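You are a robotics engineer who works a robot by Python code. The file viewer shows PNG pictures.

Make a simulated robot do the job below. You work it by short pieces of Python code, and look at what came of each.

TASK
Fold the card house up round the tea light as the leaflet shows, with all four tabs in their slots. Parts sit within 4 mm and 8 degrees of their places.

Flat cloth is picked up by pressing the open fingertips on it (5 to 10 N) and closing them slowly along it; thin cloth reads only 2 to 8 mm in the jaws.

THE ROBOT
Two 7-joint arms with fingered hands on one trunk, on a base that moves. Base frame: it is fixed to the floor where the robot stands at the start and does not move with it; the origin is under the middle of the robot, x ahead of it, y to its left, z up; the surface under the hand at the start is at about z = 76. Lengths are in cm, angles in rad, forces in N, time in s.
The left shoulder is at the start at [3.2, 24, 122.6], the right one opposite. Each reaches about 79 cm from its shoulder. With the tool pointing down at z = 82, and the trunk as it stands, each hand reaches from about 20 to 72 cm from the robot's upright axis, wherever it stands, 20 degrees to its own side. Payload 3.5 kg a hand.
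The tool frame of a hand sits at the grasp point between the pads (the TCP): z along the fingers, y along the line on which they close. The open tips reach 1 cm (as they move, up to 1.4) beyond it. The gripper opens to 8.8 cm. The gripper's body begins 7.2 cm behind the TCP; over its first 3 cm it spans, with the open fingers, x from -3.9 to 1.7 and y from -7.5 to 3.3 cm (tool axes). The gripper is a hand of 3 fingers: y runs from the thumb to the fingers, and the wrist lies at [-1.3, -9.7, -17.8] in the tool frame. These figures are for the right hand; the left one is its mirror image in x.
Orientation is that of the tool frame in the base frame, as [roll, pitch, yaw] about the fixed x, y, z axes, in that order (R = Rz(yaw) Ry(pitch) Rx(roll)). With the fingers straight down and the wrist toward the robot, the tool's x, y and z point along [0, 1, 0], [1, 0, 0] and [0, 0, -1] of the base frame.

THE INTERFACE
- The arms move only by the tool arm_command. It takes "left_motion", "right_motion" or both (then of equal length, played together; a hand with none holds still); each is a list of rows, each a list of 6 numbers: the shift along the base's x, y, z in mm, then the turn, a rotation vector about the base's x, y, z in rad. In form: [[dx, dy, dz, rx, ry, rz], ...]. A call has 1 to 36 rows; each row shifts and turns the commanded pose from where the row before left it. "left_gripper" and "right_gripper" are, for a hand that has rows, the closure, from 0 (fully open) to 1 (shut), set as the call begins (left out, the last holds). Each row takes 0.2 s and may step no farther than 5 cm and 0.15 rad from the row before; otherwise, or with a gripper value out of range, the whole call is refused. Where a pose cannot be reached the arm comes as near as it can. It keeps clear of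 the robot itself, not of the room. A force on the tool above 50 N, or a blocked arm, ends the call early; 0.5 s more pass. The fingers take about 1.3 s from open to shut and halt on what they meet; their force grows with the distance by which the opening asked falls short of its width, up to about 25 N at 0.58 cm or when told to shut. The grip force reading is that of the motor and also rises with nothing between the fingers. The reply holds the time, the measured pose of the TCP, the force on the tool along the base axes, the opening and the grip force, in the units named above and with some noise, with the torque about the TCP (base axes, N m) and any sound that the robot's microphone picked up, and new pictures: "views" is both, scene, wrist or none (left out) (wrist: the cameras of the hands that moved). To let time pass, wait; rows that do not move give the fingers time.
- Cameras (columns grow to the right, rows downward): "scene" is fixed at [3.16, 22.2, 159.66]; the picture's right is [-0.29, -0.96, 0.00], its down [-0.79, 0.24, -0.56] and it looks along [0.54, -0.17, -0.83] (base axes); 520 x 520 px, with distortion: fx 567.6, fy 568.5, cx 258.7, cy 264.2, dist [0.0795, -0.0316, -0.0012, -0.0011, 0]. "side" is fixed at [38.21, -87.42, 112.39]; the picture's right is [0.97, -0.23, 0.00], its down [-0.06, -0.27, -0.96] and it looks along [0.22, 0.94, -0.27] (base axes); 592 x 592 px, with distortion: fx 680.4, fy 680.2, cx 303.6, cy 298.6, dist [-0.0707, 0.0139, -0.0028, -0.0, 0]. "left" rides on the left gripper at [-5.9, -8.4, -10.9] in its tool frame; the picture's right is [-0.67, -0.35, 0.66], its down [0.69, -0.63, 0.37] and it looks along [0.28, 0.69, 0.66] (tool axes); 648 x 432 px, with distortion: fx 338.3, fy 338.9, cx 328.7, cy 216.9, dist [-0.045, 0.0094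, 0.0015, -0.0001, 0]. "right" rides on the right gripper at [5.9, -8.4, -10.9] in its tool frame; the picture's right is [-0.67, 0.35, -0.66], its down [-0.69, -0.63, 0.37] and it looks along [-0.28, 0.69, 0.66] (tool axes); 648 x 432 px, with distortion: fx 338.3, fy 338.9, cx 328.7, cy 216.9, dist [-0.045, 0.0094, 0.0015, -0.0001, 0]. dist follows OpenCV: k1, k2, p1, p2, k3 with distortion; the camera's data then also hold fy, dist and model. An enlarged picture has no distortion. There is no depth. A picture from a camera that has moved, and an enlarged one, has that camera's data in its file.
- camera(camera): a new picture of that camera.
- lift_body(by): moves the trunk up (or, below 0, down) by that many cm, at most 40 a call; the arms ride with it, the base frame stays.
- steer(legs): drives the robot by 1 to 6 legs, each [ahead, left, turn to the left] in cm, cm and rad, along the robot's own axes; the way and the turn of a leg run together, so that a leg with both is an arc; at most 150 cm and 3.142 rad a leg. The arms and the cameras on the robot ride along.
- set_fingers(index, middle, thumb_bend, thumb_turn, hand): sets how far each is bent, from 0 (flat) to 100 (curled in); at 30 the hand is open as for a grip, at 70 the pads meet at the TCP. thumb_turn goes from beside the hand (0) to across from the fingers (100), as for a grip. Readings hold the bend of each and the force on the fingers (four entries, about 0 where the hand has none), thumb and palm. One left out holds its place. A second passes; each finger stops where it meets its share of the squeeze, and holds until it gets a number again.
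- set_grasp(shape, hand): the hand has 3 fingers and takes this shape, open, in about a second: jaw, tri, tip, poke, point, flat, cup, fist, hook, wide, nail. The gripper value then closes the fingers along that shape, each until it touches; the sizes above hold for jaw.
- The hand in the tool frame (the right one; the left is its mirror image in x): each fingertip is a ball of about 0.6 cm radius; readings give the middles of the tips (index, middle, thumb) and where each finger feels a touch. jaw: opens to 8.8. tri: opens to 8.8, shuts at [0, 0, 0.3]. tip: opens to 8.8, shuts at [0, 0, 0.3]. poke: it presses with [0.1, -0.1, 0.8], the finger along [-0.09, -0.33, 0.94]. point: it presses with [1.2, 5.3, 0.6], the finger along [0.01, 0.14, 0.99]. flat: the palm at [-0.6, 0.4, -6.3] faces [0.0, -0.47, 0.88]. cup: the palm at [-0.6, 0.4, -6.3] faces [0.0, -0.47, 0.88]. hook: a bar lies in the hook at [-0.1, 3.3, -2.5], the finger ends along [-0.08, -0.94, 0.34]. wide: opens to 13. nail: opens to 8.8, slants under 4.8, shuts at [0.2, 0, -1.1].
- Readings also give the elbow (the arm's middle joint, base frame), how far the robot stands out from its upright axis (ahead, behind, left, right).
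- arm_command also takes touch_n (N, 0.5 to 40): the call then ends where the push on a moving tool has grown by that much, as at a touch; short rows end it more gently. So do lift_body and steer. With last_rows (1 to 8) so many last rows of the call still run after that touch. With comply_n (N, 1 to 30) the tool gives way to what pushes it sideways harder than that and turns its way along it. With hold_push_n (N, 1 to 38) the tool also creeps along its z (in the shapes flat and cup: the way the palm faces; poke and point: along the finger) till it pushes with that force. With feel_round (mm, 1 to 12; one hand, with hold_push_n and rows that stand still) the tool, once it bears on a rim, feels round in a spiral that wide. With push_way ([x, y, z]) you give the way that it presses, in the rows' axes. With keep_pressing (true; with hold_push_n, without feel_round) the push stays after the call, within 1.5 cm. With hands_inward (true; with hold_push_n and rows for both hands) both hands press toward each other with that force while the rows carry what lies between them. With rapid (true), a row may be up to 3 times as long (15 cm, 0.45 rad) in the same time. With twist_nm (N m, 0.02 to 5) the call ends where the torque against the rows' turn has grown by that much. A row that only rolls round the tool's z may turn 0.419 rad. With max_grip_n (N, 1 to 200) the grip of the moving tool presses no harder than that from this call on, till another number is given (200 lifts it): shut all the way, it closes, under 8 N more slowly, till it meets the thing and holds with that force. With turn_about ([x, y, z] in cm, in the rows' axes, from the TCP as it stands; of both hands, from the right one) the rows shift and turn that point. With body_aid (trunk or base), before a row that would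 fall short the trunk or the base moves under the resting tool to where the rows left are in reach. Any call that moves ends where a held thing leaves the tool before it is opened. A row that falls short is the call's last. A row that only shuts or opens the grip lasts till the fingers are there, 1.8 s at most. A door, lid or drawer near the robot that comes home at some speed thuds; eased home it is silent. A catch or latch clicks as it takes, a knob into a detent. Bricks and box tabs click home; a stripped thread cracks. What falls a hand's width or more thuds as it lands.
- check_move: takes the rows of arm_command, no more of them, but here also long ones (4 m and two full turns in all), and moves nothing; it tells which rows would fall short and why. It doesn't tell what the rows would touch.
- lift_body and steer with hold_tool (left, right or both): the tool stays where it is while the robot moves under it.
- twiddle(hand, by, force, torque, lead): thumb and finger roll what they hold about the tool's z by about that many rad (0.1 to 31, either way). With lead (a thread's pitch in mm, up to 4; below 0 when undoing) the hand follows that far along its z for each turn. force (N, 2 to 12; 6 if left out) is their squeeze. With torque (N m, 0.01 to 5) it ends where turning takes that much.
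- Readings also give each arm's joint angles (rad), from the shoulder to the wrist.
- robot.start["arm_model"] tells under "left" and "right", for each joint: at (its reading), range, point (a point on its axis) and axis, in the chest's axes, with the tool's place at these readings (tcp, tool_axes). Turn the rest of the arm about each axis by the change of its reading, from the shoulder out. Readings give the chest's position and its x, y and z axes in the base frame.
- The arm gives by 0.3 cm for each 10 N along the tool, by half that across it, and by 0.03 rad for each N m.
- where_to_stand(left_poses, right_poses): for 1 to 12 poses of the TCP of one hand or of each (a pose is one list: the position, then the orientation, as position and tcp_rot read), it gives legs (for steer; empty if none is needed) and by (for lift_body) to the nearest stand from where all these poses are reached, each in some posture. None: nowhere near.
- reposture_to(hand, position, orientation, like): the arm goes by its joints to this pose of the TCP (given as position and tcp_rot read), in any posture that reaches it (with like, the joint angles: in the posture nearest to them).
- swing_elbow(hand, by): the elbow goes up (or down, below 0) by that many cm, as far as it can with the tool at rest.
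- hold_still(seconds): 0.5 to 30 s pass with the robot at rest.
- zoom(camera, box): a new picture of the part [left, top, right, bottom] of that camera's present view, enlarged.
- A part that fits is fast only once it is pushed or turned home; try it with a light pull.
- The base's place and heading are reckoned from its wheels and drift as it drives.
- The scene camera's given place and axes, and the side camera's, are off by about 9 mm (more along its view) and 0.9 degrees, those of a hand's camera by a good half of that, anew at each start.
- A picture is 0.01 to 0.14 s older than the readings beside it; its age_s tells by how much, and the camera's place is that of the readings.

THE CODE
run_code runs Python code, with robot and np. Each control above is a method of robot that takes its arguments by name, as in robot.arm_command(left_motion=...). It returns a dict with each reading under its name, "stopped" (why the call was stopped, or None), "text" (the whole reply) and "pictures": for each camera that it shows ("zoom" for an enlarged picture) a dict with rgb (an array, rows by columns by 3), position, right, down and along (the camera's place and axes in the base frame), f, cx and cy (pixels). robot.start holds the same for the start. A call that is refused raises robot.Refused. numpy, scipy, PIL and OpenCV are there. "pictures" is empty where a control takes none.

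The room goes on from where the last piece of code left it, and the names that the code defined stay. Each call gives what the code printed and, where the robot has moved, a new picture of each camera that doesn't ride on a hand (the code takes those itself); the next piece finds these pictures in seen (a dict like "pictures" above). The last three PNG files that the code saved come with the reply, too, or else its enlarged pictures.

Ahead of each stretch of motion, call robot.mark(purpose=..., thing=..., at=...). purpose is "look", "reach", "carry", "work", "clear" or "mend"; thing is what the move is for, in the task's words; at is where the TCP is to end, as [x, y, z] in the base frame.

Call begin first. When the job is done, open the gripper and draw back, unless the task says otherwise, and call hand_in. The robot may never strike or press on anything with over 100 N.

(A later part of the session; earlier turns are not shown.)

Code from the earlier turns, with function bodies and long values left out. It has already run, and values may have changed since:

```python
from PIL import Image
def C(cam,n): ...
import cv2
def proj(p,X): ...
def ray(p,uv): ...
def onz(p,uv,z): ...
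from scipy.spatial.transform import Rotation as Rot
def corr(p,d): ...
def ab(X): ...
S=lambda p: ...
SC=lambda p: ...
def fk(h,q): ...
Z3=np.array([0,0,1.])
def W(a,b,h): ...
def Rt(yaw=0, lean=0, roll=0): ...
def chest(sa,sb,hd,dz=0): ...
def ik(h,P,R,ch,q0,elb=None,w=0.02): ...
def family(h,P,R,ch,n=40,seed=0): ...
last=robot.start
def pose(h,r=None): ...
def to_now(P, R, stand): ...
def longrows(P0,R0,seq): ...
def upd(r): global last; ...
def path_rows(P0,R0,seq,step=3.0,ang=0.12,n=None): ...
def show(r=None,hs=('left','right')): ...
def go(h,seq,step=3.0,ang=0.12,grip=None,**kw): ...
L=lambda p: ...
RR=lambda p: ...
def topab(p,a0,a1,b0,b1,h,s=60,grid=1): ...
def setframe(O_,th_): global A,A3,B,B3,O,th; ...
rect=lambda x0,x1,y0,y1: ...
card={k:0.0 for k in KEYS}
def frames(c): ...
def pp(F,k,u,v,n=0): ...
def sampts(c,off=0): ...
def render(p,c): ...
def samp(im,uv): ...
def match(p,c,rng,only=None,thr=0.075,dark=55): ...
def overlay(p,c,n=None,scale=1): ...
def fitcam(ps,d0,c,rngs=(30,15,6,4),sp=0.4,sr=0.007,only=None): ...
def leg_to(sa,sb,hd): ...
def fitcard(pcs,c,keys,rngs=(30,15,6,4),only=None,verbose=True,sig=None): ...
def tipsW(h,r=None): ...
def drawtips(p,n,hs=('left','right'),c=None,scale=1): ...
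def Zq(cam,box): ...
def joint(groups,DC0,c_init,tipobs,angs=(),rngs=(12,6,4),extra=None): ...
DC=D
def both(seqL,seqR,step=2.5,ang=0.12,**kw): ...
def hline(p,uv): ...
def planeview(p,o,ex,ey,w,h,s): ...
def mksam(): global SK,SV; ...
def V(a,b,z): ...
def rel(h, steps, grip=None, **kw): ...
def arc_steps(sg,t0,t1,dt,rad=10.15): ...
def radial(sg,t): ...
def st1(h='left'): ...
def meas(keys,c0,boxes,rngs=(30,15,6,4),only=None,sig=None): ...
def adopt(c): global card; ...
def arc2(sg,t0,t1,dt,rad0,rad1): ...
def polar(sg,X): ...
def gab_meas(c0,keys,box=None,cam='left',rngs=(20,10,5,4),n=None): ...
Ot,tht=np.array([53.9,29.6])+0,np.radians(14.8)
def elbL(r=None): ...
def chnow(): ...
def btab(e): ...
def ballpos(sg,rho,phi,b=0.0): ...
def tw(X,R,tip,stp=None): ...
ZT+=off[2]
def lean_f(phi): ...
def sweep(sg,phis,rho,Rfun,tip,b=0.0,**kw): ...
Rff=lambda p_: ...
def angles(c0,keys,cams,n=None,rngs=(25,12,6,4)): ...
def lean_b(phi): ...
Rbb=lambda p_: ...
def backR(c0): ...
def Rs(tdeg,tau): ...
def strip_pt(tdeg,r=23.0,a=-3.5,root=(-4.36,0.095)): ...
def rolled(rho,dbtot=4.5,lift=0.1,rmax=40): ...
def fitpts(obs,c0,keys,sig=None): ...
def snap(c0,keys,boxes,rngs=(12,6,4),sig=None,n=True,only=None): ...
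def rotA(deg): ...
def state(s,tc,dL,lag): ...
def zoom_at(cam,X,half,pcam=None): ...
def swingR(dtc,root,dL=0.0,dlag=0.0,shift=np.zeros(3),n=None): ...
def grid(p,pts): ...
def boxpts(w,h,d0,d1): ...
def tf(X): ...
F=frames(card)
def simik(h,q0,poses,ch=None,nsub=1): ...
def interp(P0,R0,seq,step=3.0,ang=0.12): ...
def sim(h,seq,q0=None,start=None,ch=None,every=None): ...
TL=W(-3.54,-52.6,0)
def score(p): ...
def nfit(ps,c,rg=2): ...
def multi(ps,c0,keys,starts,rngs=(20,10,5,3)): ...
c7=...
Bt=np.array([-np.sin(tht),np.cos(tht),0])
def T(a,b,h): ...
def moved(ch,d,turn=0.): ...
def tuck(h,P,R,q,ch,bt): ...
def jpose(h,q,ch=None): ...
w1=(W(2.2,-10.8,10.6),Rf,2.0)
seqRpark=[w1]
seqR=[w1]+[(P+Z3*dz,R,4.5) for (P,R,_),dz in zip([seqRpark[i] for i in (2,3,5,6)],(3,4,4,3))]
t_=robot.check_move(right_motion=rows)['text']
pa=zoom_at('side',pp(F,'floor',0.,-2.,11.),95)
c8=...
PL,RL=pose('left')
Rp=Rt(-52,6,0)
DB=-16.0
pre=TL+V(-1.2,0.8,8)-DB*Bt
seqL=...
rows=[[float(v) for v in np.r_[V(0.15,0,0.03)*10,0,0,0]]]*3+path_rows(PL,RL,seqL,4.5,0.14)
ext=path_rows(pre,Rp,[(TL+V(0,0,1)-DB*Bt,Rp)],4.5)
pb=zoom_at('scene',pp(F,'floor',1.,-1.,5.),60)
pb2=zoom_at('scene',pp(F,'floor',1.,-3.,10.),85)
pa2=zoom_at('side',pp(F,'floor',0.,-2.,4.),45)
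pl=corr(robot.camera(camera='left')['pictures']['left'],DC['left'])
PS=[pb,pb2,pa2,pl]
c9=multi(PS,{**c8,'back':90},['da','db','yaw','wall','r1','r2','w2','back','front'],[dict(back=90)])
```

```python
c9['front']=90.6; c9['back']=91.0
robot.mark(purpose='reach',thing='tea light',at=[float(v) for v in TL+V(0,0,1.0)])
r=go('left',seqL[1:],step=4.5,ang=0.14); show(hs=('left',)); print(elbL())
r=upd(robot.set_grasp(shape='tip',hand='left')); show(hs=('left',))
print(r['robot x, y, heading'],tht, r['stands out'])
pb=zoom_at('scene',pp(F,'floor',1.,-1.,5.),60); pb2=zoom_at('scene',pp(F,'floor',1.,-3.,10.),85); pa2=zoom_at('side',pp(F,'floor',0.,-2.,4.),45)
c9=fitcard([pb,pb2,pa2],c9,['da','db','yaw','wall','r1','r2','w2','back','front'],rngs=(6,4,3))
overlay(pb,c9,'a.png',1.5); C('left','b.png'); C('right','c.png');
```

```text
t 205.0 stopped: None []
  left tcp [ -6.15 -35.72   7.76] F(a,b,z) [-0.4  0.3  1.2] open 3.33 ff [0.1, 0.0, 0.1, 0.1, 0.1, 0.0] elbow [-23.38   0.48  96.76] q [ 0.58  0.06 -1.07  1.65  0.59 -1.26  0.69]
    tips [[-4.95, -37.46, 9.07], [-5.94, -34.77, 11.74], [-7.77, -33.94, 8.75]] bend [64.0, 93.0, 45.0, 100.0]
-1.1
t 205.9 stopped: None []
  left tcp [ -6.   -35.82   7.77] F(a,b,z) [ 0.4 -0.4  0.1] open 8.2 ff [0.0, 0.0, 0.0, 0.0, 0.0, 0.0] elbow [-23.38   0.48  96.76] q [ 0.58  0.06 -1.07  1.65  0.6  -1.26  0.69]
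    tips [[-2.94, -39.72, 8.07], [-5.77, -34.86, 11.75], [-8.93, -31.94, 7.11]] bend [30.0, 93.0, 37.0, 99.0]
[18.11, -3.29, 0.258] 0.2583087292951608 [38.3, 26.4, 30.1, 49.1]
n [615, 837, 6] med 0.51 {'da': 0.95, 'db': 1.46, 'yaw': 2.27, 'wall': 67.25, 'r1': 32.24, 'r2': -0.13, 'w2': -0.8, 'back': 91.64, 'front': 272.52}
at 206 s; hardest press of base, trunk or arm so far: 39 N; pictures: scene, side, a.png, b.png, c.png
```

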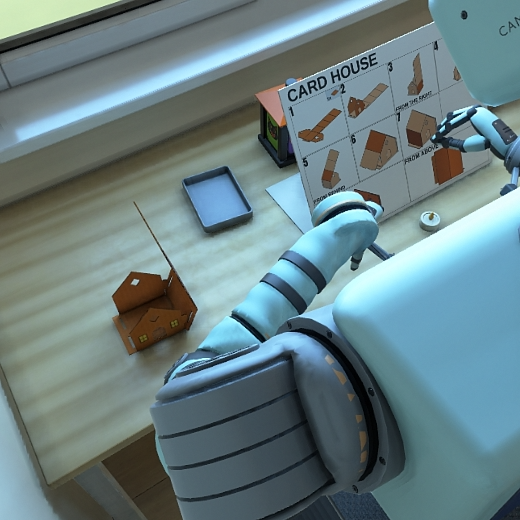

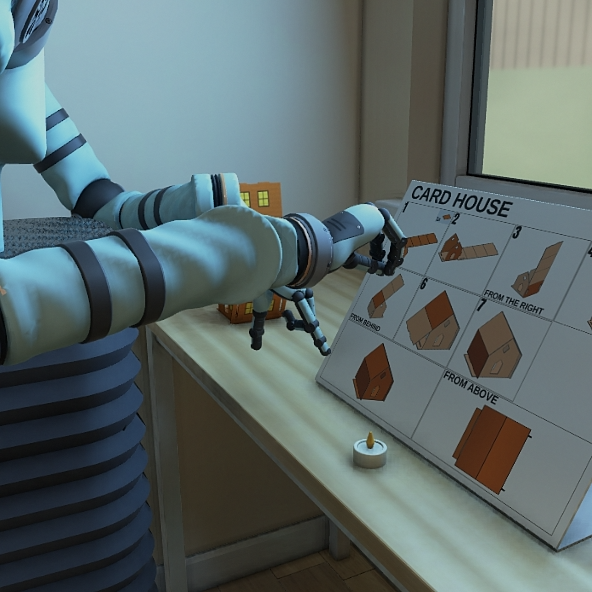

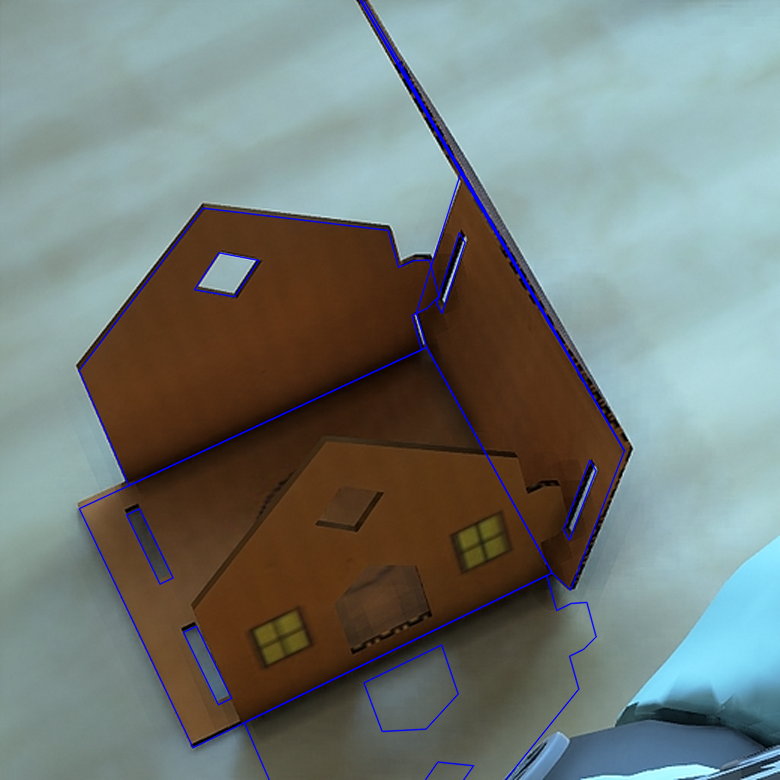

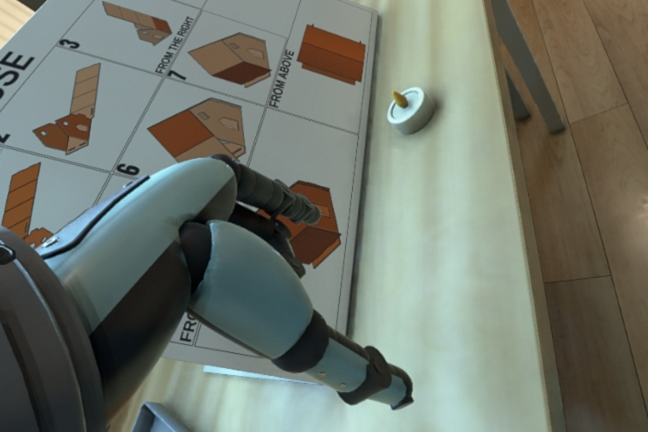

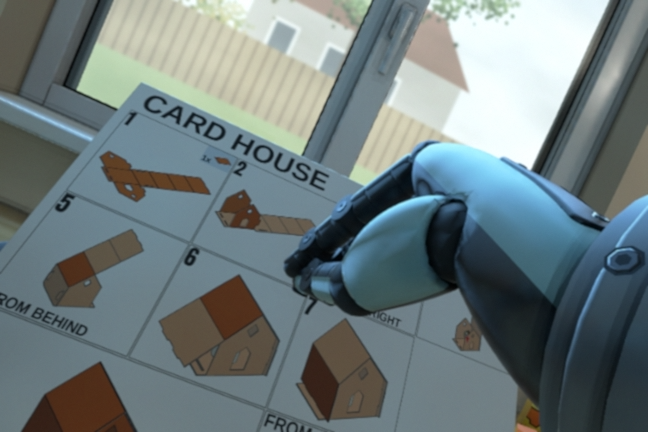

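```python
c9['front']=90.6; adopt(c9); TL=T(-8.4,-55.6,0); print(ab(TL),card)
plA=corr(robot.camera(camera='left')['pictures']['left'],DC['left'])
robot.mark(purpose='reach',thing='tea light',at=[float(v) for v in TL+V(0,0,1.0)])
r=upd(robot.steer(legs=[[0,-16.0,0]])); show(); print(r['robot x, y, heading'],r.get('stopped'))
pl=corr(robot.camera(camera='left')['pictures']['left'],DC['left'])
zl=zoom_at('left',TL+Z3*1.5,45)
def drawlight(p,X,n=None,scale=1.5):
    im=cv2.resize(np.asarray(p['rgb']).astype('uint8'),None,fx=scale,fy=scale,interpolation=cv2.INTER_CUBIC); t=np.linspace(0,2*np.pi,60)
    for h,rad in ((0,1.8),(1.7,1.8)):
        q=proj(p,X+np.c_[rad*np.cos(t),rad*np.sin(t),np.full(60,h)]); cv2.polylines(im,[np.round(((q+.5)*scale-.5)*16).astype('int32')],True,(255,0,0),1,cv2.LINE_AA,shift=4)
    for h in (1.55,3.36):
        u,v=(proj(p,X+Z3*h)[0]+.5)*scale-.5; cv2.circle(im,(int(round(u)),int(round(v))),3,(255,0,0),1)
    if n: Image.fromarray(im).save(n)
    return im
drawlight(pl,TL,'a.png'); drawlight(zl,TL,'b.png');
```

```text
[[ -6.58 -53.85  75.81]] {'da': 0.0, 'db': 0.0, 'dz': 0.12, 'yaw': 0.0, 'tilta': 0, 'tiltb': 0, 'back': 91.63776246365757, 'front': 90.6, 'wall': 67.25060587315672, 'r1': 32.23719962072422, 'r2': -0.13336315276791066, 'w2': -0.7989406243906043}
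t 208.0 stopped: None []
  left tcp [ -7.85 -52.68   7.63] F(a,b,z) [-0.9  0.6  0.6] open 8.77 ff [0.0, 0.0, 0.0, 0.0, 0.1, 0.0] elbow [-23.59 -15.66  96.85] q [ 0.57  0.06 -1.07  1.65  0.6  -1.26  0.69]
    tips [[-4.95, -56.7, 7.92], [-7.58, -51.73, 11.61], [-10.69, -48.62, 6.98]] bend [30.0, 93.0, 30.0, 97.0]
  right tcp [ -4.22 -67.08  20.9 ] F(a,b,z) [-0.2  0.   0.4] open 0.0 ff [0.1, 0.0, 0.1, 0.0, 0.0, 0.1] elbow [-51.01 -80.3  102.11] q [-0.5   0.65  0.04  2.29 -2.79  0.19 -2.61]
    tips [[-4.23, -66.49, 20.95], [-3.68, -67.88, 20.49], [-4.29, -67.24, 20.61]] bend [71.0, 71.0, 70.0, 100.0]
[22.07, -18.47, 0.258] None
at 208 s; hardest press of base, trunk or arm so far: 39 N; pictures: scene, side, a.png, b.png
```

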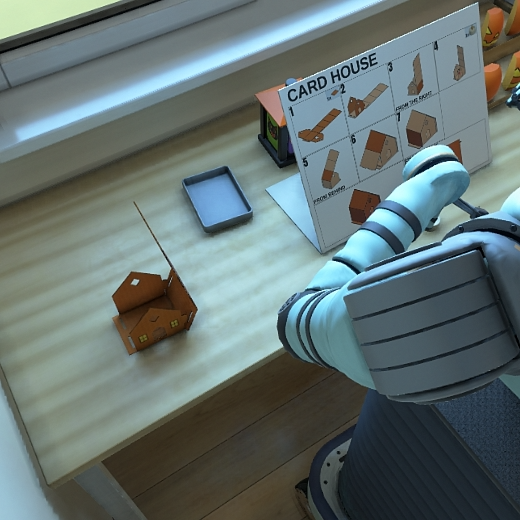

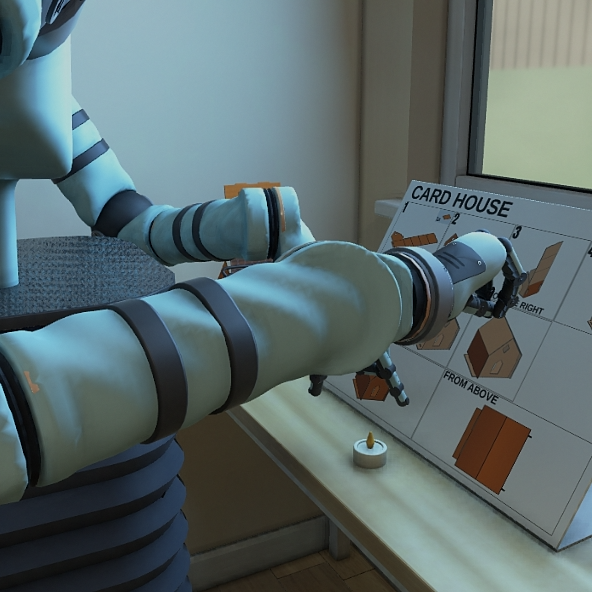

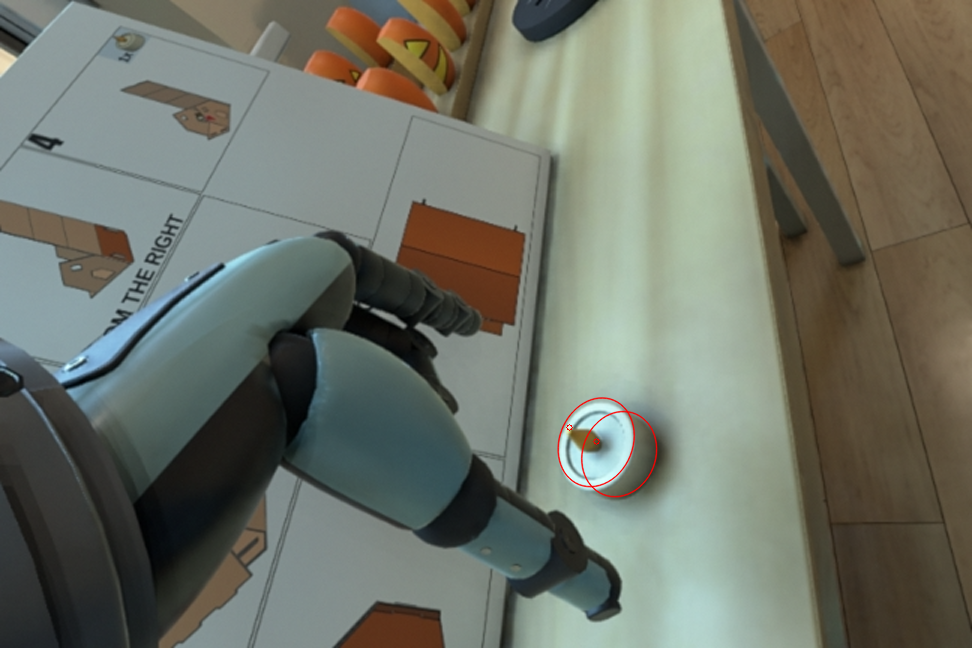

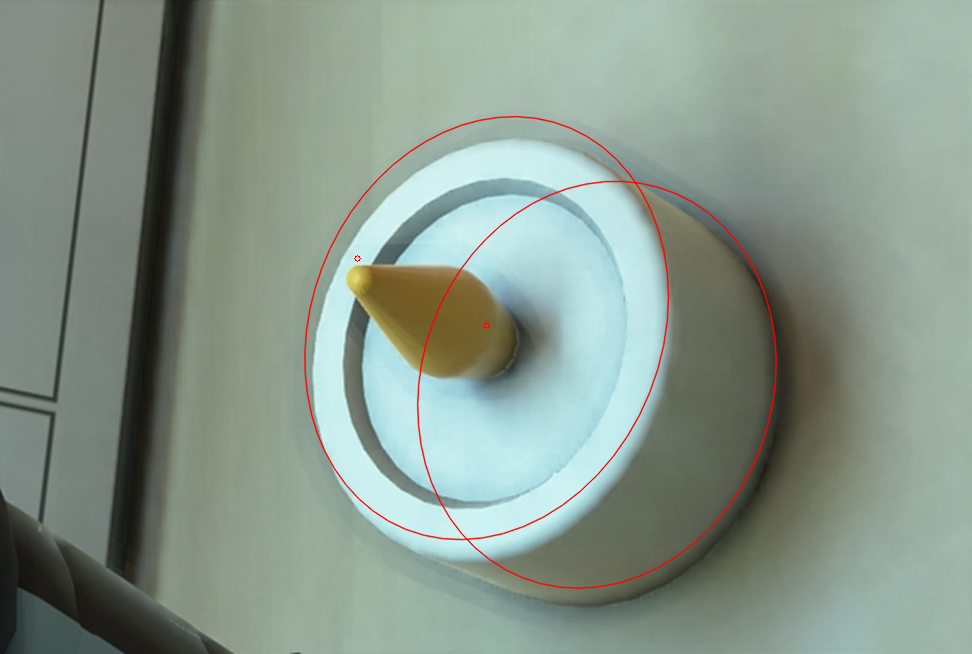

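```python
e1=onz(zl,(360/1.5,278/1.5),ZT+3.36); e2=onz(zl,(488/1.5,343/1.5),ZT+1.55); print(ab(e1),ab(e2))
TL=np.r_[(np.ravel(e1)[:2]+np.ravel(e2)[:2])/2,ZT]
print(last['left_fingertips'])
Rp=Rot.from_rotvec(Z3*np.radians(-2.27)).as_matrix()@Rt(-52,4,0); Rp=Rt(-55,4,0)
P1=TL+Z3*3.4-Rp@np.array([-0.15,0,0])
robot.mark(purpose='reach',thing='tea light',at=[float(v) for v in TL+V(0,0,1.5)])
r=go('left',[(P1,Rp)],step=1.2,grip=0.36); show(hs=('left',)); print(r['left_fingertips'])
r2=robot.camera(camera='left'); pl=corr(r2['pictures']['left'],DC['left']); drawlight(pl,TL,'a.png')
zs=zoom_at('side',TL+Z3*4,70); drawlight(zs,TL,'b.png',1.3);
```

```text
[[ -6.64 -53.69  79.17]] [[ -6.62 -53.7   77.36]]
[[0.03, 4.96, 0.22], [0.76, -0.2, -4.02], [0.04, -4.99, 0.13]]
t 209.2 stopped: None []
  left tcp [ -6.58 -53.61   3.41] F(a,b,z) [-0.1  0.5 -0.3] open 4.96 ff [0.1, 0.0, 0.1, 0.0, 0.1, 0.1] elbow [-22.97 -17.11  97.27] q [ 0.61  0.02 -1.09  1.44  0.57 -1.11  0.62]
    tips [[-4.8, -56.09, 3.14], [-6.25, -52.8, 7.41], [-8.34, -51.23, 2.86]] bend [48.0, 93.0, 46.0, 100.0]
[[0.04, 3.02, 0.48], [0.76, -0.2, -4.02], [-0.07, -2.99, 0.34]]
at 209 s; hardest press of base, trunk or arm so far: 39 N; pictures: scene, side, a.png, b.png
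```

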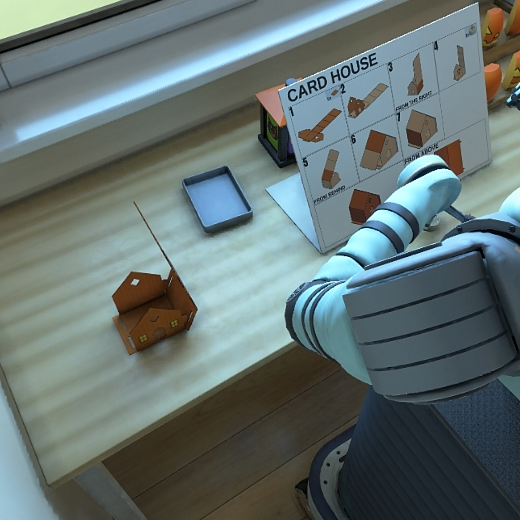

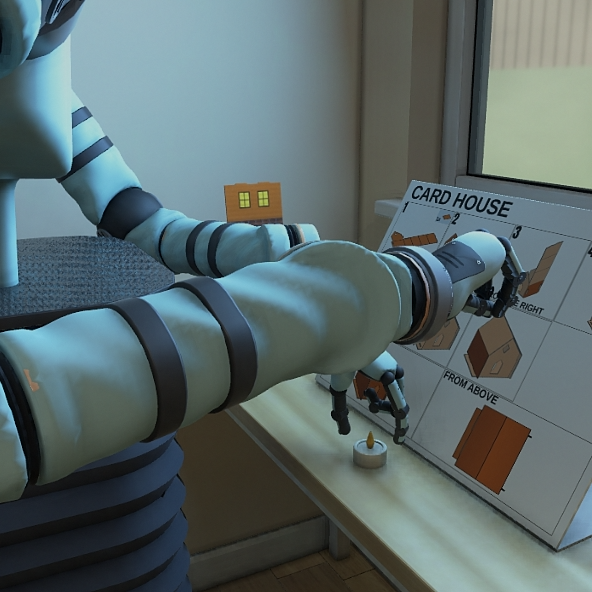

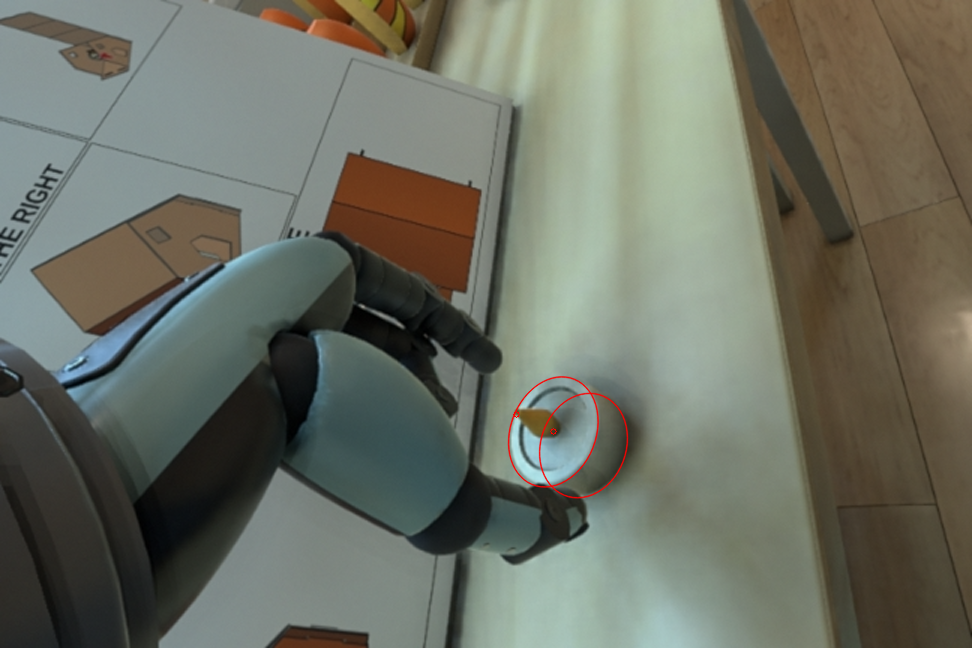

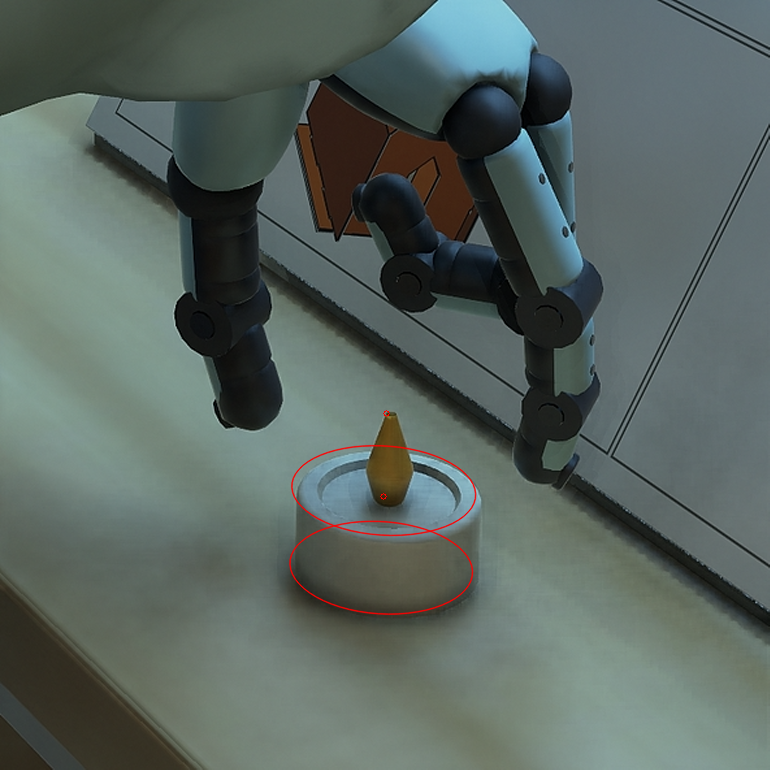

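```python
robot.mark(purpose='reach',thing='tea light',at=[float(v) for v in TL+V(0,0,1.42)])
r=go('left',[(TL+Z3*1.42,Rp)],step=0.7); show(hs=('left',))
r=rel('left',[(0,0,0,1)],grip=1.0,max_grip_n=7); show(hs=('left',)); print(r['left_fingertips'],r.get('left_touch'))
zs=zoom_at('side',TL+Z3*3,55); drawlight(zs,TL,'b.png',1.3)
zl=zoom_at('left',TL+Z3*1.5,60); drawlight(zl,TL,'a.png');
```

```text
t 210.5 stopped: None []
  left tcp [ -6.6  -53.6    1.53] F(a,b,z) [0.2 0.7 0.2] open 5.66 ff [0.0, 0.0, 0.1, 0.1, 0.0, 0.1] elbow [-23.31 -17.75  97.11] q [ 0.6   0.01 -1.11  1.37  0.54 -1.02  0.59]
    tips [[-4.65, -56.44, 1.46], [-6.24, -52.76, 5.52], [-8.61, -50.81, 0.94]] bend [44.0, 93.0, 45.0, 99.0]
t 212.4 stopped: None []
  left tcp [ -6.6  -53.6    1.53] F(a,b,z) [-0.5 -0.2  0.2] open 2.96 ff [6.2, 0.1, 0.0, 0.0, 6.4, 0.0] elbow [-23.31 -17.75  97.11] q [ 0.6   0.01 -1.11  1.37  0.54 -1.02  0.59]
    tips [[-5.56, -55.13, 1.34], [-6.3, -52.75, 5.9], [-7.94, -51.71, 1.14]] bend [57.0, 97.0, 55.0, 100.0]
[[-0.02, 1.83, 0.32], [0.71, -0.22, -4.4], [-0.01, -2.34, 0.23]] [[-0.08, 1.56, 0.37], None, [-0.08, -1.96, 0.31]]
at 212 s; hardest press of base, trunk or arm so far: 39 N; pictures: scene, side, b.png, a.png
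```

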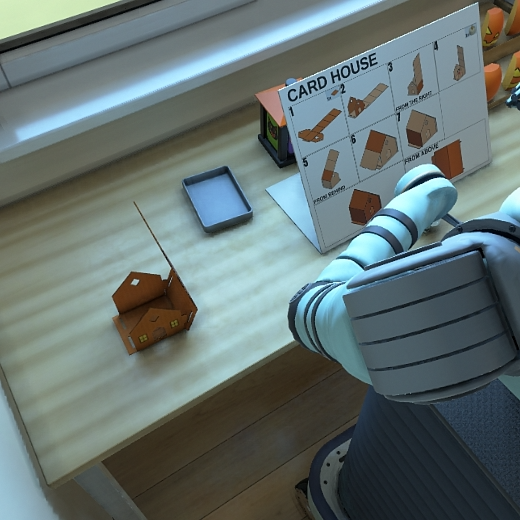

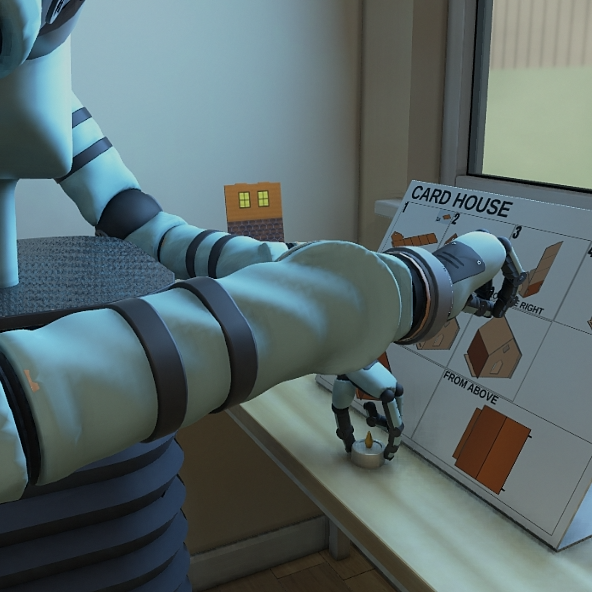

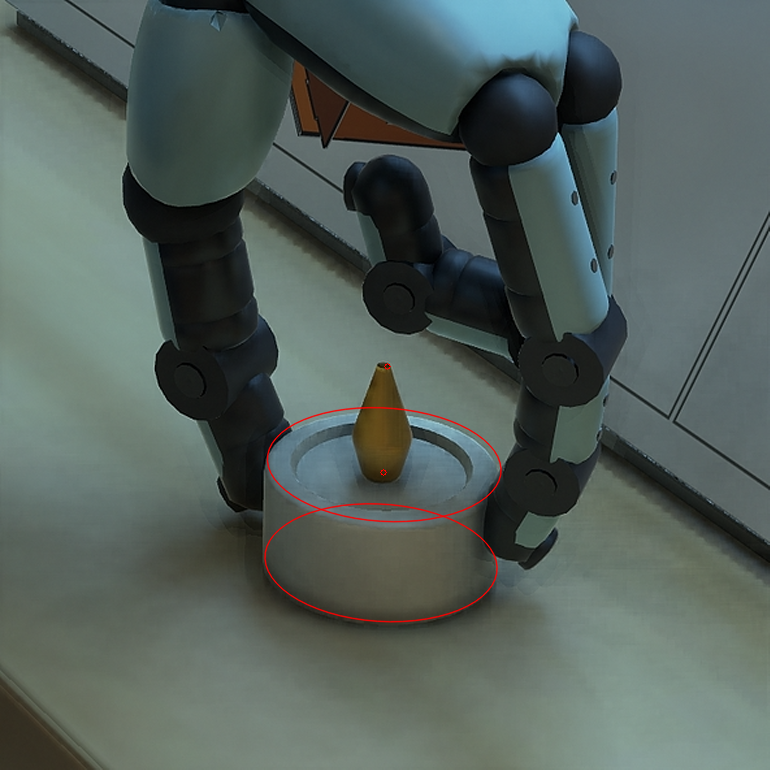

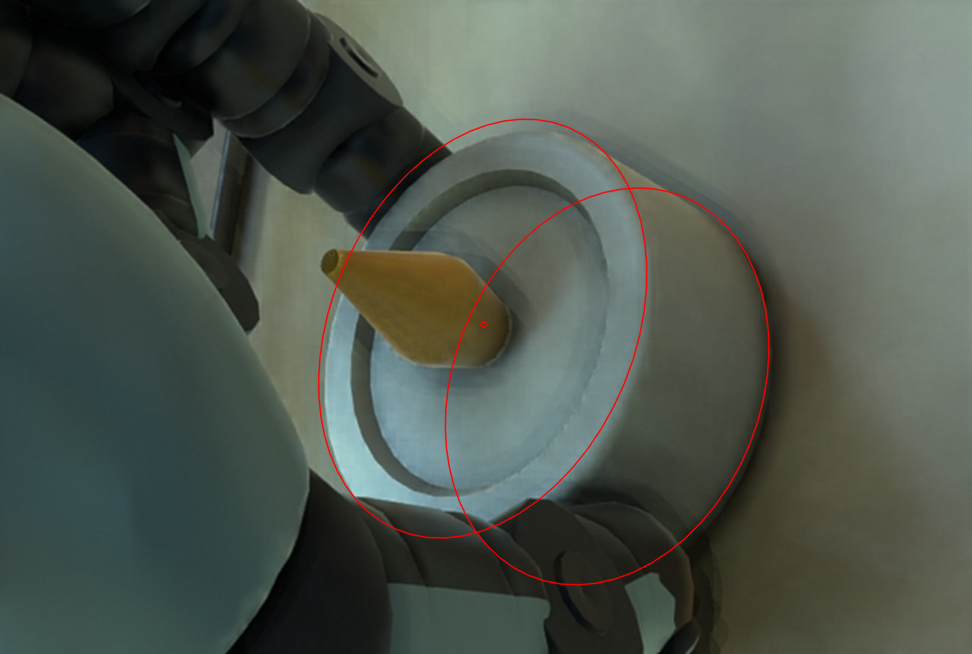

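```python
PL,RL=pose('left')
def onx(p,uv,x):
    v=ray(p,np.array(uv)/1.3)[0]; o=np.array(p['position']); t=(x-(o-PL)@RL[:,0])/(v@RL[:,0]); return (o+t*v-PL)@RL
pts={'iPIP':((562,372),-1.2),'iDIP':((542,487),-0.9),'iMCP':((508,118),-0.9),'mMCP':((580,75),1.4),'mPIP':((585,335),1.1),'mDIP':((397,298),0.2),'mtip':((392,190),0.7),'tIP':((187,380),-0.7),'tMCP':((185,195),0.0),'then':((215,40),0.0),'thenL':((128,130),0.0),'itip':((520,527),0.0)}
for k,(uv,x) in pts.items(): print(k,np.round(onx(zs,uv,x),2))
print('px per cm',np.linalg.norm(proj(zs,PL+RL[:,1])-proj(zs,PL))*1.3)
LT=RL.T@(np.r_[(np.ravel(onz(zl,(330/1.5,264/1.5),ZT+3.36))[:2]+np.ravel(onz(zl,(481/1.5,335/1.5),ZT+1.55))[:2])/2,ZT]-PL); print('light base in tool',LT)
```

```text
iPIP [-1.2   3.55 -2.83]
iDIP [-0.9   3.06 -0.73]
iMCP [-0.9   2.68 -6.6 ]
mMCP [ 1.4   2.88 -6.44]
mPIP [ 1.1   2.98 -2.33]
mDIP [ 0.2   0.27 -2.85]
mtip [ 0.7   0.02 -4.39]
tIP [-0.7  -2.96 -1.28]
tMCP [-0.   -3.21 -4.07]
then [-0.   -2.56 -6.74]
thenL [-0.   -4.16 -5.01]
itip [0.   2.29 0.51]
px per cm 60.60368560120663
light base in tool [-0.01694752 -0.1281196   1.52055988]
at 212 s; hardest press of base, trunk or arm so far: 39 N; pictures: none, as the robot has not moved
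```

```python
Rp=Rt(-56,4,0)
Pup=TL+V(-2.5,1.5,10)
q1=sim('left',[(TL+V(-0.3,0.1,4),Rp),(Pup,Rp)])
for db in (6,9):
    ch3=moved(chnow(),db*Bt); print('base',btab(last['robot x, y, heading'])+db)
    st=(Pup+db*Bt,Rp)
    path=[(W(-10.5,-22,11),Rp),(W(-10.5,-10,11),Rp),(W(-9,1.5,11.5),Rp),(W(-4,2.6,12.2),Rp),(W(0,2.2,11.5),Rp),(W(0,0.8,4),Rp),(W(0,0,1.75),Rp)]
    sim('left',path,q1,st,ch3)
    for bt in (0,4):
        q2=simik('left',q1,interp(*st,path[:2]),ch3)[-1][0]
        q2=tuck('left',*path[1],q2,ch3,bt); print(' tucked',bt); sim('left',path[1:],q2,path[1],ch3)
```

```text
tcp [ -6.9 -53.6   4. ] q [ 0.61  0.02 -1.09  1.45  0.59 -1.11  0.61] elbow_t [-23.4 -18.4  21.6] wrist_t [-13.4 -45.4  21.1] err 0.0
  tcp [ -9.1 -52.2  10. ] q [ 0.58  0.06 -1.05  1.73  0.68 -1.4   0.72] elbow_t [-23.7 -17.   21.2] wrist_t [-15.5 -43.9  27.1] err 0.0
base -32.3
  tcp [-10.5 -22.   11. ] q [ 0.34  0.82 -0.82  2.24  0.99 -1.17  0.45] elbow_t [-29.8  11.3  26.3] wrist_t [-15.7 -13.7  28.1] err 0.0
  tcp [-10.5 -10.   11. ] q [ 0.22  1.22 -0.7   2.2   1.27 -0.77  0.03] elbow_t [-34.1  18.8  35.3] wrist_t [-15.2  -1.7  28.1] err 0.0
  tcp [-9.   1.5 11.5] q [ 0.14  1.46 -0.63  1.97  1.98 -0.61 -0.72] elbow_t [-36.  21.  42.] wrist_t [-13.3   9.7  28.6] err 0.01
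  tcp [-4.   2.6 12.2] q [ 0.29  1.37 -0.65  1.81  2.06 -0.77 -0.72] elbow_t [-33.2  20.1  40. ] wrist_t [-8.2 10.7 29.3] err 0.0
  tcp [-0.   2.2 11.5] q [ 0.42  1.25 -0.69  1.66  2.05 -0.86 -0.7 ] elbow_t [-30.1  18.6  37.7] wrist_t [-4.3 10.1 28.6] err 0.0
  tcp [-0.   0.8  4. ] q [ 0.4   1.07 -0.74  1.5   1.97 -0.8  -0.83] elbow_t [-29.5  16.1  32.8] wrist_t [-4.3  8.7 21.1] err 0.0
  tcp [0.  0.  1.7] q [ 0.39  1.01 -0.75  1.44  1.95 -0.78 -0.86] elbow_t [-29.2  15.1  31.3] wrist_t [-4.4  7.9 18.8] err 0.0
 tucked 0
  tcp [-10.5 -10.   11. ] q [-0.09  0.28  0.07  2.18  1.47 -1.88 -0.2 ] elbow_t [-42.1  -0.   17.9] wrist_t [-15.2  -1.7  28.1] err 0.0
  tcp [-9.   1.5 11.5] q [-0.05  0.48  0.3   1.96  1.77 -1.91 -0.36] elbow_t [-40.6   6.1  20.4] wrist_t [-13.3   9.7  28.6] err 0.0
  tcp [-4.   2.6 12.2] q [ 0.11  0.51  0.27  1.8   1.76 -1.92 -0.37] elbow_t [-35.5   6.7  21.1] wrist_t [-8.2 10.7 29.3] err 0.0
  tcp [-0.   2.2 11.5] q [ 0.23  0.49  0.24  1.65  1.7  -1.9  -0.41] elbow_t [-31.8   5.7  21.4] wrist_t [-4.3 10.1 28.6] err 0.0
  tcp [-0.   0.8  4. ] q [ 0.22  0.35  0.25  1.48  1.52 -1.75 -0.67] elbow_t [-32.2   2.1  19.6] wrist_t [-4.3  8.7 21.1] err 0.0
  tcp [0.  0.  1.7] q [ 0.22  0.31  0.25  1.43  1.46 -1.7  -0.74] elbow_t [-32.3   1.   19.2] wrist_t [-4.4  7.9 18.8] err 0.0
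 tucked 4
  tcp [-10.5 -10.   11. ] q [-0.09  0.44 -0.03  2.18  1.46 -1.7  -0.17] elbow_t [-42.    4.3  19.5] wrist_t [-15.2  -1.7  28.1] err 0.0
  tcp [-9.   1.5 11.5] q [-0.08  0.62  0.2   1.96  1.77 -1.71 -0.4 ] elbow_t [-41.4   9.4  22.6] wrist_t [-13.3   9.7  28.6] err 0.0
  tcp [-4.   2.6 12.2] q [ 0.08  0.65  0.16  1.79  1.78 -1.73 -0.4 ] elbow_t [-36.3   9.8  23.1] wrist_t [-8.2 10.7 29.3] err 0.0
  tcp [-0.   2.2 11.5] q [ 0.21  0.62  0.12  1.65  1.73 -1.72 -0.44] elbow_t [-32.5   8.7  23.2] wrist_t [-4.3 10.1 28.6] err 0.0
  tcp [-0.   0.8  4. ] q [ 0.2   0.48  0.11  1.48  1.58 -1.6  -0.66] elbow_t [-32.8   5.2  20.9] wrist_t [-4.3  8.7 21.1] err 0.0
  tcp [0.  0.  1.7] q [ 0.2   0.43  0.1   1.43  1.53 -1.56 -0.73] elbow_t [-32.8   4.   20.3] wrist_t [-4.4  7.9 18.8] err 0.0
base -29.299999999999997
  tcp [-10.5 -22.   11. ] q [ 0.38  0.72 -0.86  2.21  0.94 -1.24  0.51] elbow_t [-28.7  11.7  24.7] wrist_t [-15.7 -13.7  28.1] err 0.0
  tcp [-10.5 -10.   11. ] q [ 0.25  1.12 -0.72  2.23  1.18 -0.88  0.16] elbow_t [-33.1  20.3  32.7] wrist_t [-15.2  -1.7  28.1] err 0.0
  tcp [-9.   1.5 11.5] q [ 0.19  1.42 -0.67  2.04  1.78 -0.61 -0.52] elbow_t [-35.2  23.7  40.9] wrist_t [-13.3   9.7  28.6] err 0.0
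  tcp [-4.   2.6 12.2] q [ 0.33  1.33 -0.68  1.87  1.91 -0.75 -0.56] elbow_t [-32.4  22.7  39.2] wrist_t [-8.2 10.7 29.3] err 0.0
  tcp [-0.   2.2 11.5] q [ 0.45  1.22 -0.71  1.72  1.93 -0.84 -0.57] elbow_t [-29.4  21.1  37. ] wrist_t [-4.3 10.1 28.6] err 0.0
  tcp [-0.   0.8  4. ] q [ 0.41  1.04 -0.76  1.55  1.85 -0.77 -0.7 ] elbow_t [-29.   18.5  32.1] wrist_t [-4.3  8.7 21.1] err 0.0
  tcp [0.  0.  1.7] q [ 0.41  0.98 -0.78  1.49  1.82 -0.75 -0.74] elbow_t [-28.7  17.5  30.6] wrist_t [-4.4  7.9 18.8] err 0.0
 tucked 0
  tcp [-10.5 -10.   11. ] q [-0.08  0.18  0.02  2.2   1.39 -1.92 -0.17] elbow_t [-41.8   0.   17.2] wrist_t [-15.2  -1.7  28.1] err 0.0
  tcp [-9.   1.5 11.5] q [-0.04  0.4   0.27  2.02  1.7  -1.95 -0.3 ] elbow_t [-40.3   6.8  19.2] wrist_t [-13.3   9.7  28.6] err 0.0
  tcp [-4.   2.6 12.2] q [ 0.12  0.43  0.25  1.86  1.7  -1.95 -0.3 ] elbow_t [-35.3   7.5  20. ] wrist_t [-8.2 10.7 29.3] err 0.0
  tcp [-0.   2.2 11.5] q [ 0.24  0.4   0.23  1.71  1.63 -1.93 -0.36] elbow_t [-31.6   6.4  20.4] wrist_t [-4.3 10.1 28.6] err 0.0
  tcp [-0.   0.8  4. ] q [ 0.22  0.27  0.25  1.54  1.44 -1.77 -0.62] elbow_t [-32.4   2.9  18.8] wrist_t [-4.3  8.7 21.1] err 0.0
  tcp [0.  0.  1.7] q [ 0.21  0.24  0.24  1.48  1.39 -1.71 -0.7 ] elbow_t [-32.4   1.8  18.5] wrist_t [-4.4  7.9 18.8] err 0.0
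 tucked 4
  tcp [-10.5 -10.   11. ] q [-0.08  0.33 -0.06  2.21  1.38 -1.77 -0.13] elbow_t [-41.6   4.1  18.2] wrist_t [-15.2  -1.7  28.1] err 0.0
  tcp [-9.   1.5 11.5] q [-0.06  0.52  0.18  2.02  1.7  -1.78 -0.32] elbow_t [-41.   10.   20.9] wrist_t [-13.3   9.7  28.6] err 0.0
  tcp [-4.   2.6 12.2] q [ 0.1   0.55  0.16  1.86  1.71 -1.79 -0.33] elbow_t [-35.9  10.5  21.5] wrist_t [-8.2 10.7 29.3] err 0.0
  tcp [-0.   2.2 11.5] q [ 0.22  0.52  0.13  1.71  1.66 -1.78 -0.37] elbow_t [-32.2   9.3  21.7] wrist_t [-4.3 10.1 28.6] err 0.0
  tcp [-0.   0.8  4. ] q [ 0.2   0.39  0.12  1.54  1.49 -1.64 -0.61] elbow_t [-32.9   5.7  19.7] wrist_t [-4.3  8.7 21.1] err 0.0
  tcp [0.  0.  1.7] q [ 0.2   0.35  0.12  1.48  1.45 -1.59 -0.68] elbow_t [-32.9   4.6  19.3] wrist_t [-4.4  7.9 18.8] err 0.0
at 212 s; hardest press of base, trunk or arm so far: 39 N; pictures: none, as the robot has not moved
```

```python
ch3=moved(chnow(),7*Bt); st=(Pup+7*Bt,Rp); Pm=W(-10.5,-23,11)
q2=simik('left',q1,interp(*st,[(Pm,Rp)]),ch3)[-1][0]
for bt in (-5,-2):
    q3=tuck('left',Pm,Rp,q2,ch3,bt); print(' tucked',bt); sim('left',[(Pm,Rp)]+path[1:],q3,(Pm,Rp),ch3)
robot.mark(purpose='carry',thing='tea light',at=[float(v) for v in W(0,0,1.72)])
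r=go('left',[(TL+V(-0.2,0.1,3.6),Rp,1.1),(Pup,Rp,2.5)]); show(hs=('left',))
assert r['left_opening']>2.5
r=upd(robot.steer(legs=[[0,7.0,0]])); print(r['robot x, y, heading'],r.get('stopped'))
r=go('left',[(Pm,Rp)],step=3.6); show(hs=('left',)); print(elbL(),r['left_fingertips'])
C('left','a.png');
```

```text
tucked -5
  tcp [-10.5 -23.   11. ] q [-0.03  0.12 -0.34  2.2   1.04 -1.78  0.01] elbow_t [-40.3  -5.   16.7] wrist_t [-15.8 -14.7  28.1] err 0.0
  tcp [-10.5 -10.   11. ] q [-0.09  0.37 -0.02  2.19  1.44 -1.76 -0.16] elbow_t [-41.9   3.2  18.6] wrist_t [-15.2  -1.7  28.1] err 0.0
  tcp [-9.   1.5 11.5] q [-0.07  0.55  0.22  1.98  1.74 -1.78 -0.36] elbow_t [-41.1   8.8  21.4] wrist_t [-13.3   9.7  28.6] err 0.0
  tcp [-4.   2.6 12.2] q [ 0.09  0.58  0.19  1.82  1.75 -1.8  -0.37] elbow_t [-36.    9.3  22.1] wrist_t [-8.2 10.7 29.3] err 0.0
  tcp [-0.   2.2 11.5] q [ 0.22  0.55  0.15  1.67  1.7  -1.78 -0.41] elbow_t [-32.2   8.2  22.2] wrist_t [-4.3 10.1 28.6] err 0.0
  tcp [-0.   0.8  4. ] q [ 0.2   0.42  0.15  1.5   1.54 -1.65 -0.64] elbow_t [-32.8   4.6  20.1] wrist_t [-4.3  8.7 21.1] err 0.0
  tcp [0.  0.  1.7] q [ 0.2   0.38  0.14  1.45  1.49 -1.6  -0.71] elbow_t [-32.7   3.5  19.6] wrist_t [-4.4  7.9 18.8] err 0.0
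 tucked -2
  tcp [-10.5 -23.   11. ] q [ 0.01  0.23 -0.4   2.21  1.05 -1.7   0.08] elbow_t [-39.1  -1.9  17.1] wrist_t [-15.8 -14.7  28.1] err 0.0
  tcp [-10.5 -10.   11. ] q [-0.08  0.49 -0.09  2.19  1.42 -1.63 -0.14] elbow_t [-41.6   6.4  20.1] wrist_t [-15.2  -1.7  28.1] err 0.0
  tcp [-9.   1.5 11.5] q [-0.09  0.66  0.14  1.98  1.75 -1.63 -0.39] elbow_t [-41.5  11.4  23.3] wrist_t [-13.3   9.7  28.6] err 0.0
  tcp [-4.   2.6 12.2] q [ 0.08  0.69  0.11  1.81  1.77 -1.66 -0.39] elbow_t [-36.4  11.7  23.8] wrist_t [-8.2 10.7 29.3] err 0.0
  tcp [-0.   2.2 11.5] q [ 0.21  0.65  0.06  1.67  1.73 -1.65 -0.43] elbow_t [-32.6  10.5  23.7] wrist_t [-4.3 10.1 28.6] err 0.0
  tcp [-0.   0.8  4. ] q [ 0.19  0.51  0.04  1.5   1.58 -1.54 -0.64] elbow_t [-33.    7.   21.2] wrist_t [-4.3  8.7 21.1] err 0.0
  tcp [0.  0.  1.7] q [ 0.19  0.47  0.03  1.45  1.54 -1.49 -0.71] elbow_t [-33.    5.8  20.6] wrist_t [-4.4  7.9 18.8] err 0.0
t 214.0 stopped: None []
  left tcp [ -8.9  -52.37   9.87] F(a,b,z) [-0.2  0.1 -0.5] open 2.75 ff [6.9, 0.1, 0.1, 0.0, 7.0, 0.1] elbow [-23.79 -15.91  97.06] q [ 0.58  0.05 -1.04  1.73  0.68 -1.41  0.71]
    tips [[-7.87, -53.91, 9.6], [-8.56, -51.5, 14.77], [-10.21, -50.46, 9.48]] bend [57.0, 100.0, 55.0, 100.0]
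[19.83, -11.72, 0.256] None
t 218.1 stopped: None []
  left tcp [-10.65 -22.81  10.75] F(a,b,z) [ 0.2  0.1 -0.4] open 2.75 ff [6.7, 0.0, 0.0, 0.0, 6.8, 0.0] elbow [-30.07  11.54 100.76] q [ 0.34  0.75 -0.83  2.24  0.96 -1.23  0.48]
    tips [[-9.62, -24.35, 10.48], [-10.31, -21.93, 15.65], [-11.96, -20.89, 10.36]] bend [57.0, 100.0, 55.0, 100.0]
10.7 [[-0.01, 1.83, 0.4], [0.76, -0.2, -4.93], [-0.01, -2.34, 0.23]]
at 218 s; hardest press of base, trunk or arm so far: 39 N; pictures: scene, side, a.png
```

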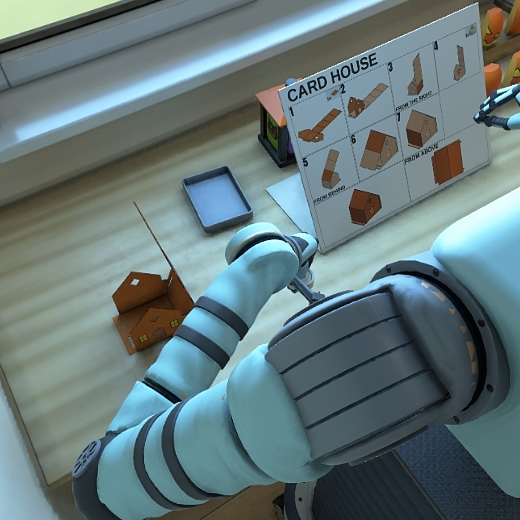

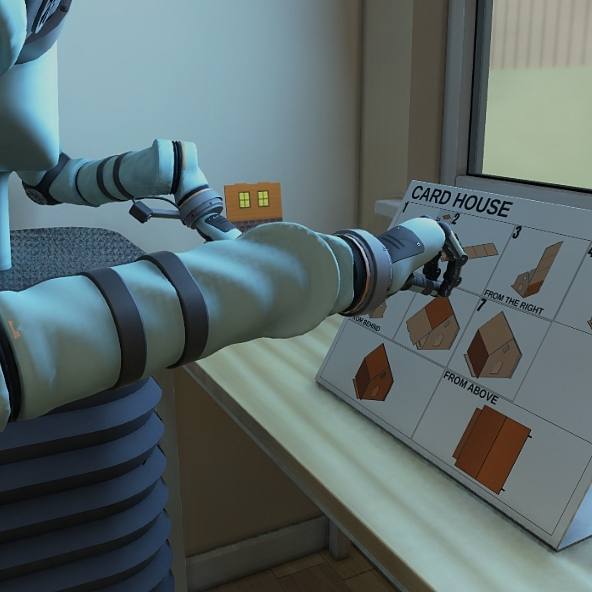

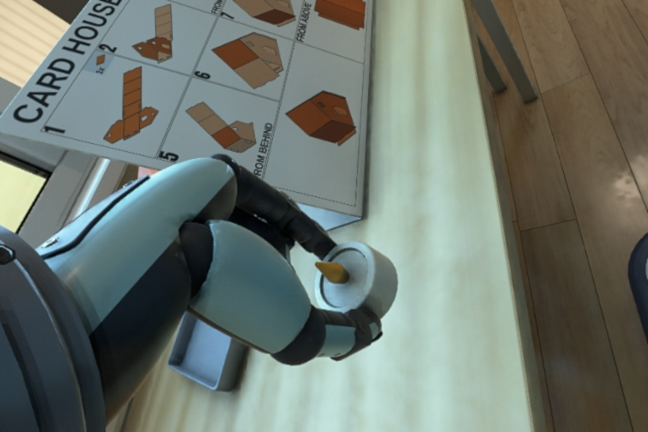

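```python
robot.mark(purpose='carry',thing='tea light',at=[float(v) for v in W(0,0,1.72)])
r=upd(robot.swing_elbow(hand='left',by=-7.8)); show(hs=('left',)); print(elbL())
path=[(W(-10.5,-10,11.5),Rp),(W(-9.5,0.5,12),Rp),(W(-4,2.6,12.4),Rp),(W(0,2.2,12.0),Rp),(W(0,0.8,4),Rp),(W(0,0,1.75),Rp)]
sim('left',path)
print(robot.check_move(left_motion=path_rows(*pose('left'),path,3.5))['text'][:500])
```

```text
t 219.2 stopped: None []
  left tcp [-10.75 -22.89  10.84] F(a,b,z) [ 0.9  0.5 -0.8] open 2.75 ff [6.5, 0.1, 0.0, 0.0, 6.7, 0.1] elbow [-38.93   0.53  93.44] q [ 0.02  0.29 -0.43  2.22  1.06 -1.65  0.11]
    tips [[-9.72, -24.43, 10.57], [-10.41, -22.0, 15.74], [-12.06, -20.97, 10.45]] bend [57.0, 100.0, 55.0, 100.0]
0.0
  tcp [-10.5 -10.   11.5] q [-0.06  0.56 -0.12  2.19  1.43 -1.56 -0.12] elbow_t [-41.2   8.1  21.2] wrist_t [-15.2  -1.7  28.6] err 0.0
  tcp [-9.5  0.5 12. ] q [-0.1   0.72  0.09  2.01  1.73 -1.56 -0.37] elbow_t [-42.   12.4  24.5] wrist_t [-13.8   8.8  29.1] err 0.0
  tcp [-4.   2.6 12.4] q [ 0.08  0.74  0.06  1.8   1.78 -1.59 -0.41] elbow_t [-36.6  12.7  25. ] wrist_t [-8.2 10.7 29.5] err 0.0
  tcp [-0.   2.2 12. ] q [ 0.22  0.71  0.01  1.66  1.75 -1.59 -0.43] elbow_t [-32.7  11.6  24.9] wrist_t [-4.3 10.1 29.1] err 0.0
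  tcp [-0.   0.8  4. ] q [ 0.2   0.56 -0.01  1.48  1.6  -1.48 -0.66] elbow_t [-33.    7.9  22.1] wrist_t [-4.3  8.7 21.1] err 0.0
  tcp [0.  0.  1.7] q [ 0.2   0.51 -0.02  1.43  1.56 -1.43 -0.72] elbow_t [-32.9   6.7  21.4] wrist_t [-4.4  7.9 18.8] err 0.0
every row is in reach
left fingertips at the last pose, as now bent (base frame): [[56.3, 26.4, 77.4], [55.0, 28.6, 82.5], [53.3, 29.3, 77.3]]
at 219 s; hardest press of base, trunk or arm so far: 39 N; pictures: scene, side
```

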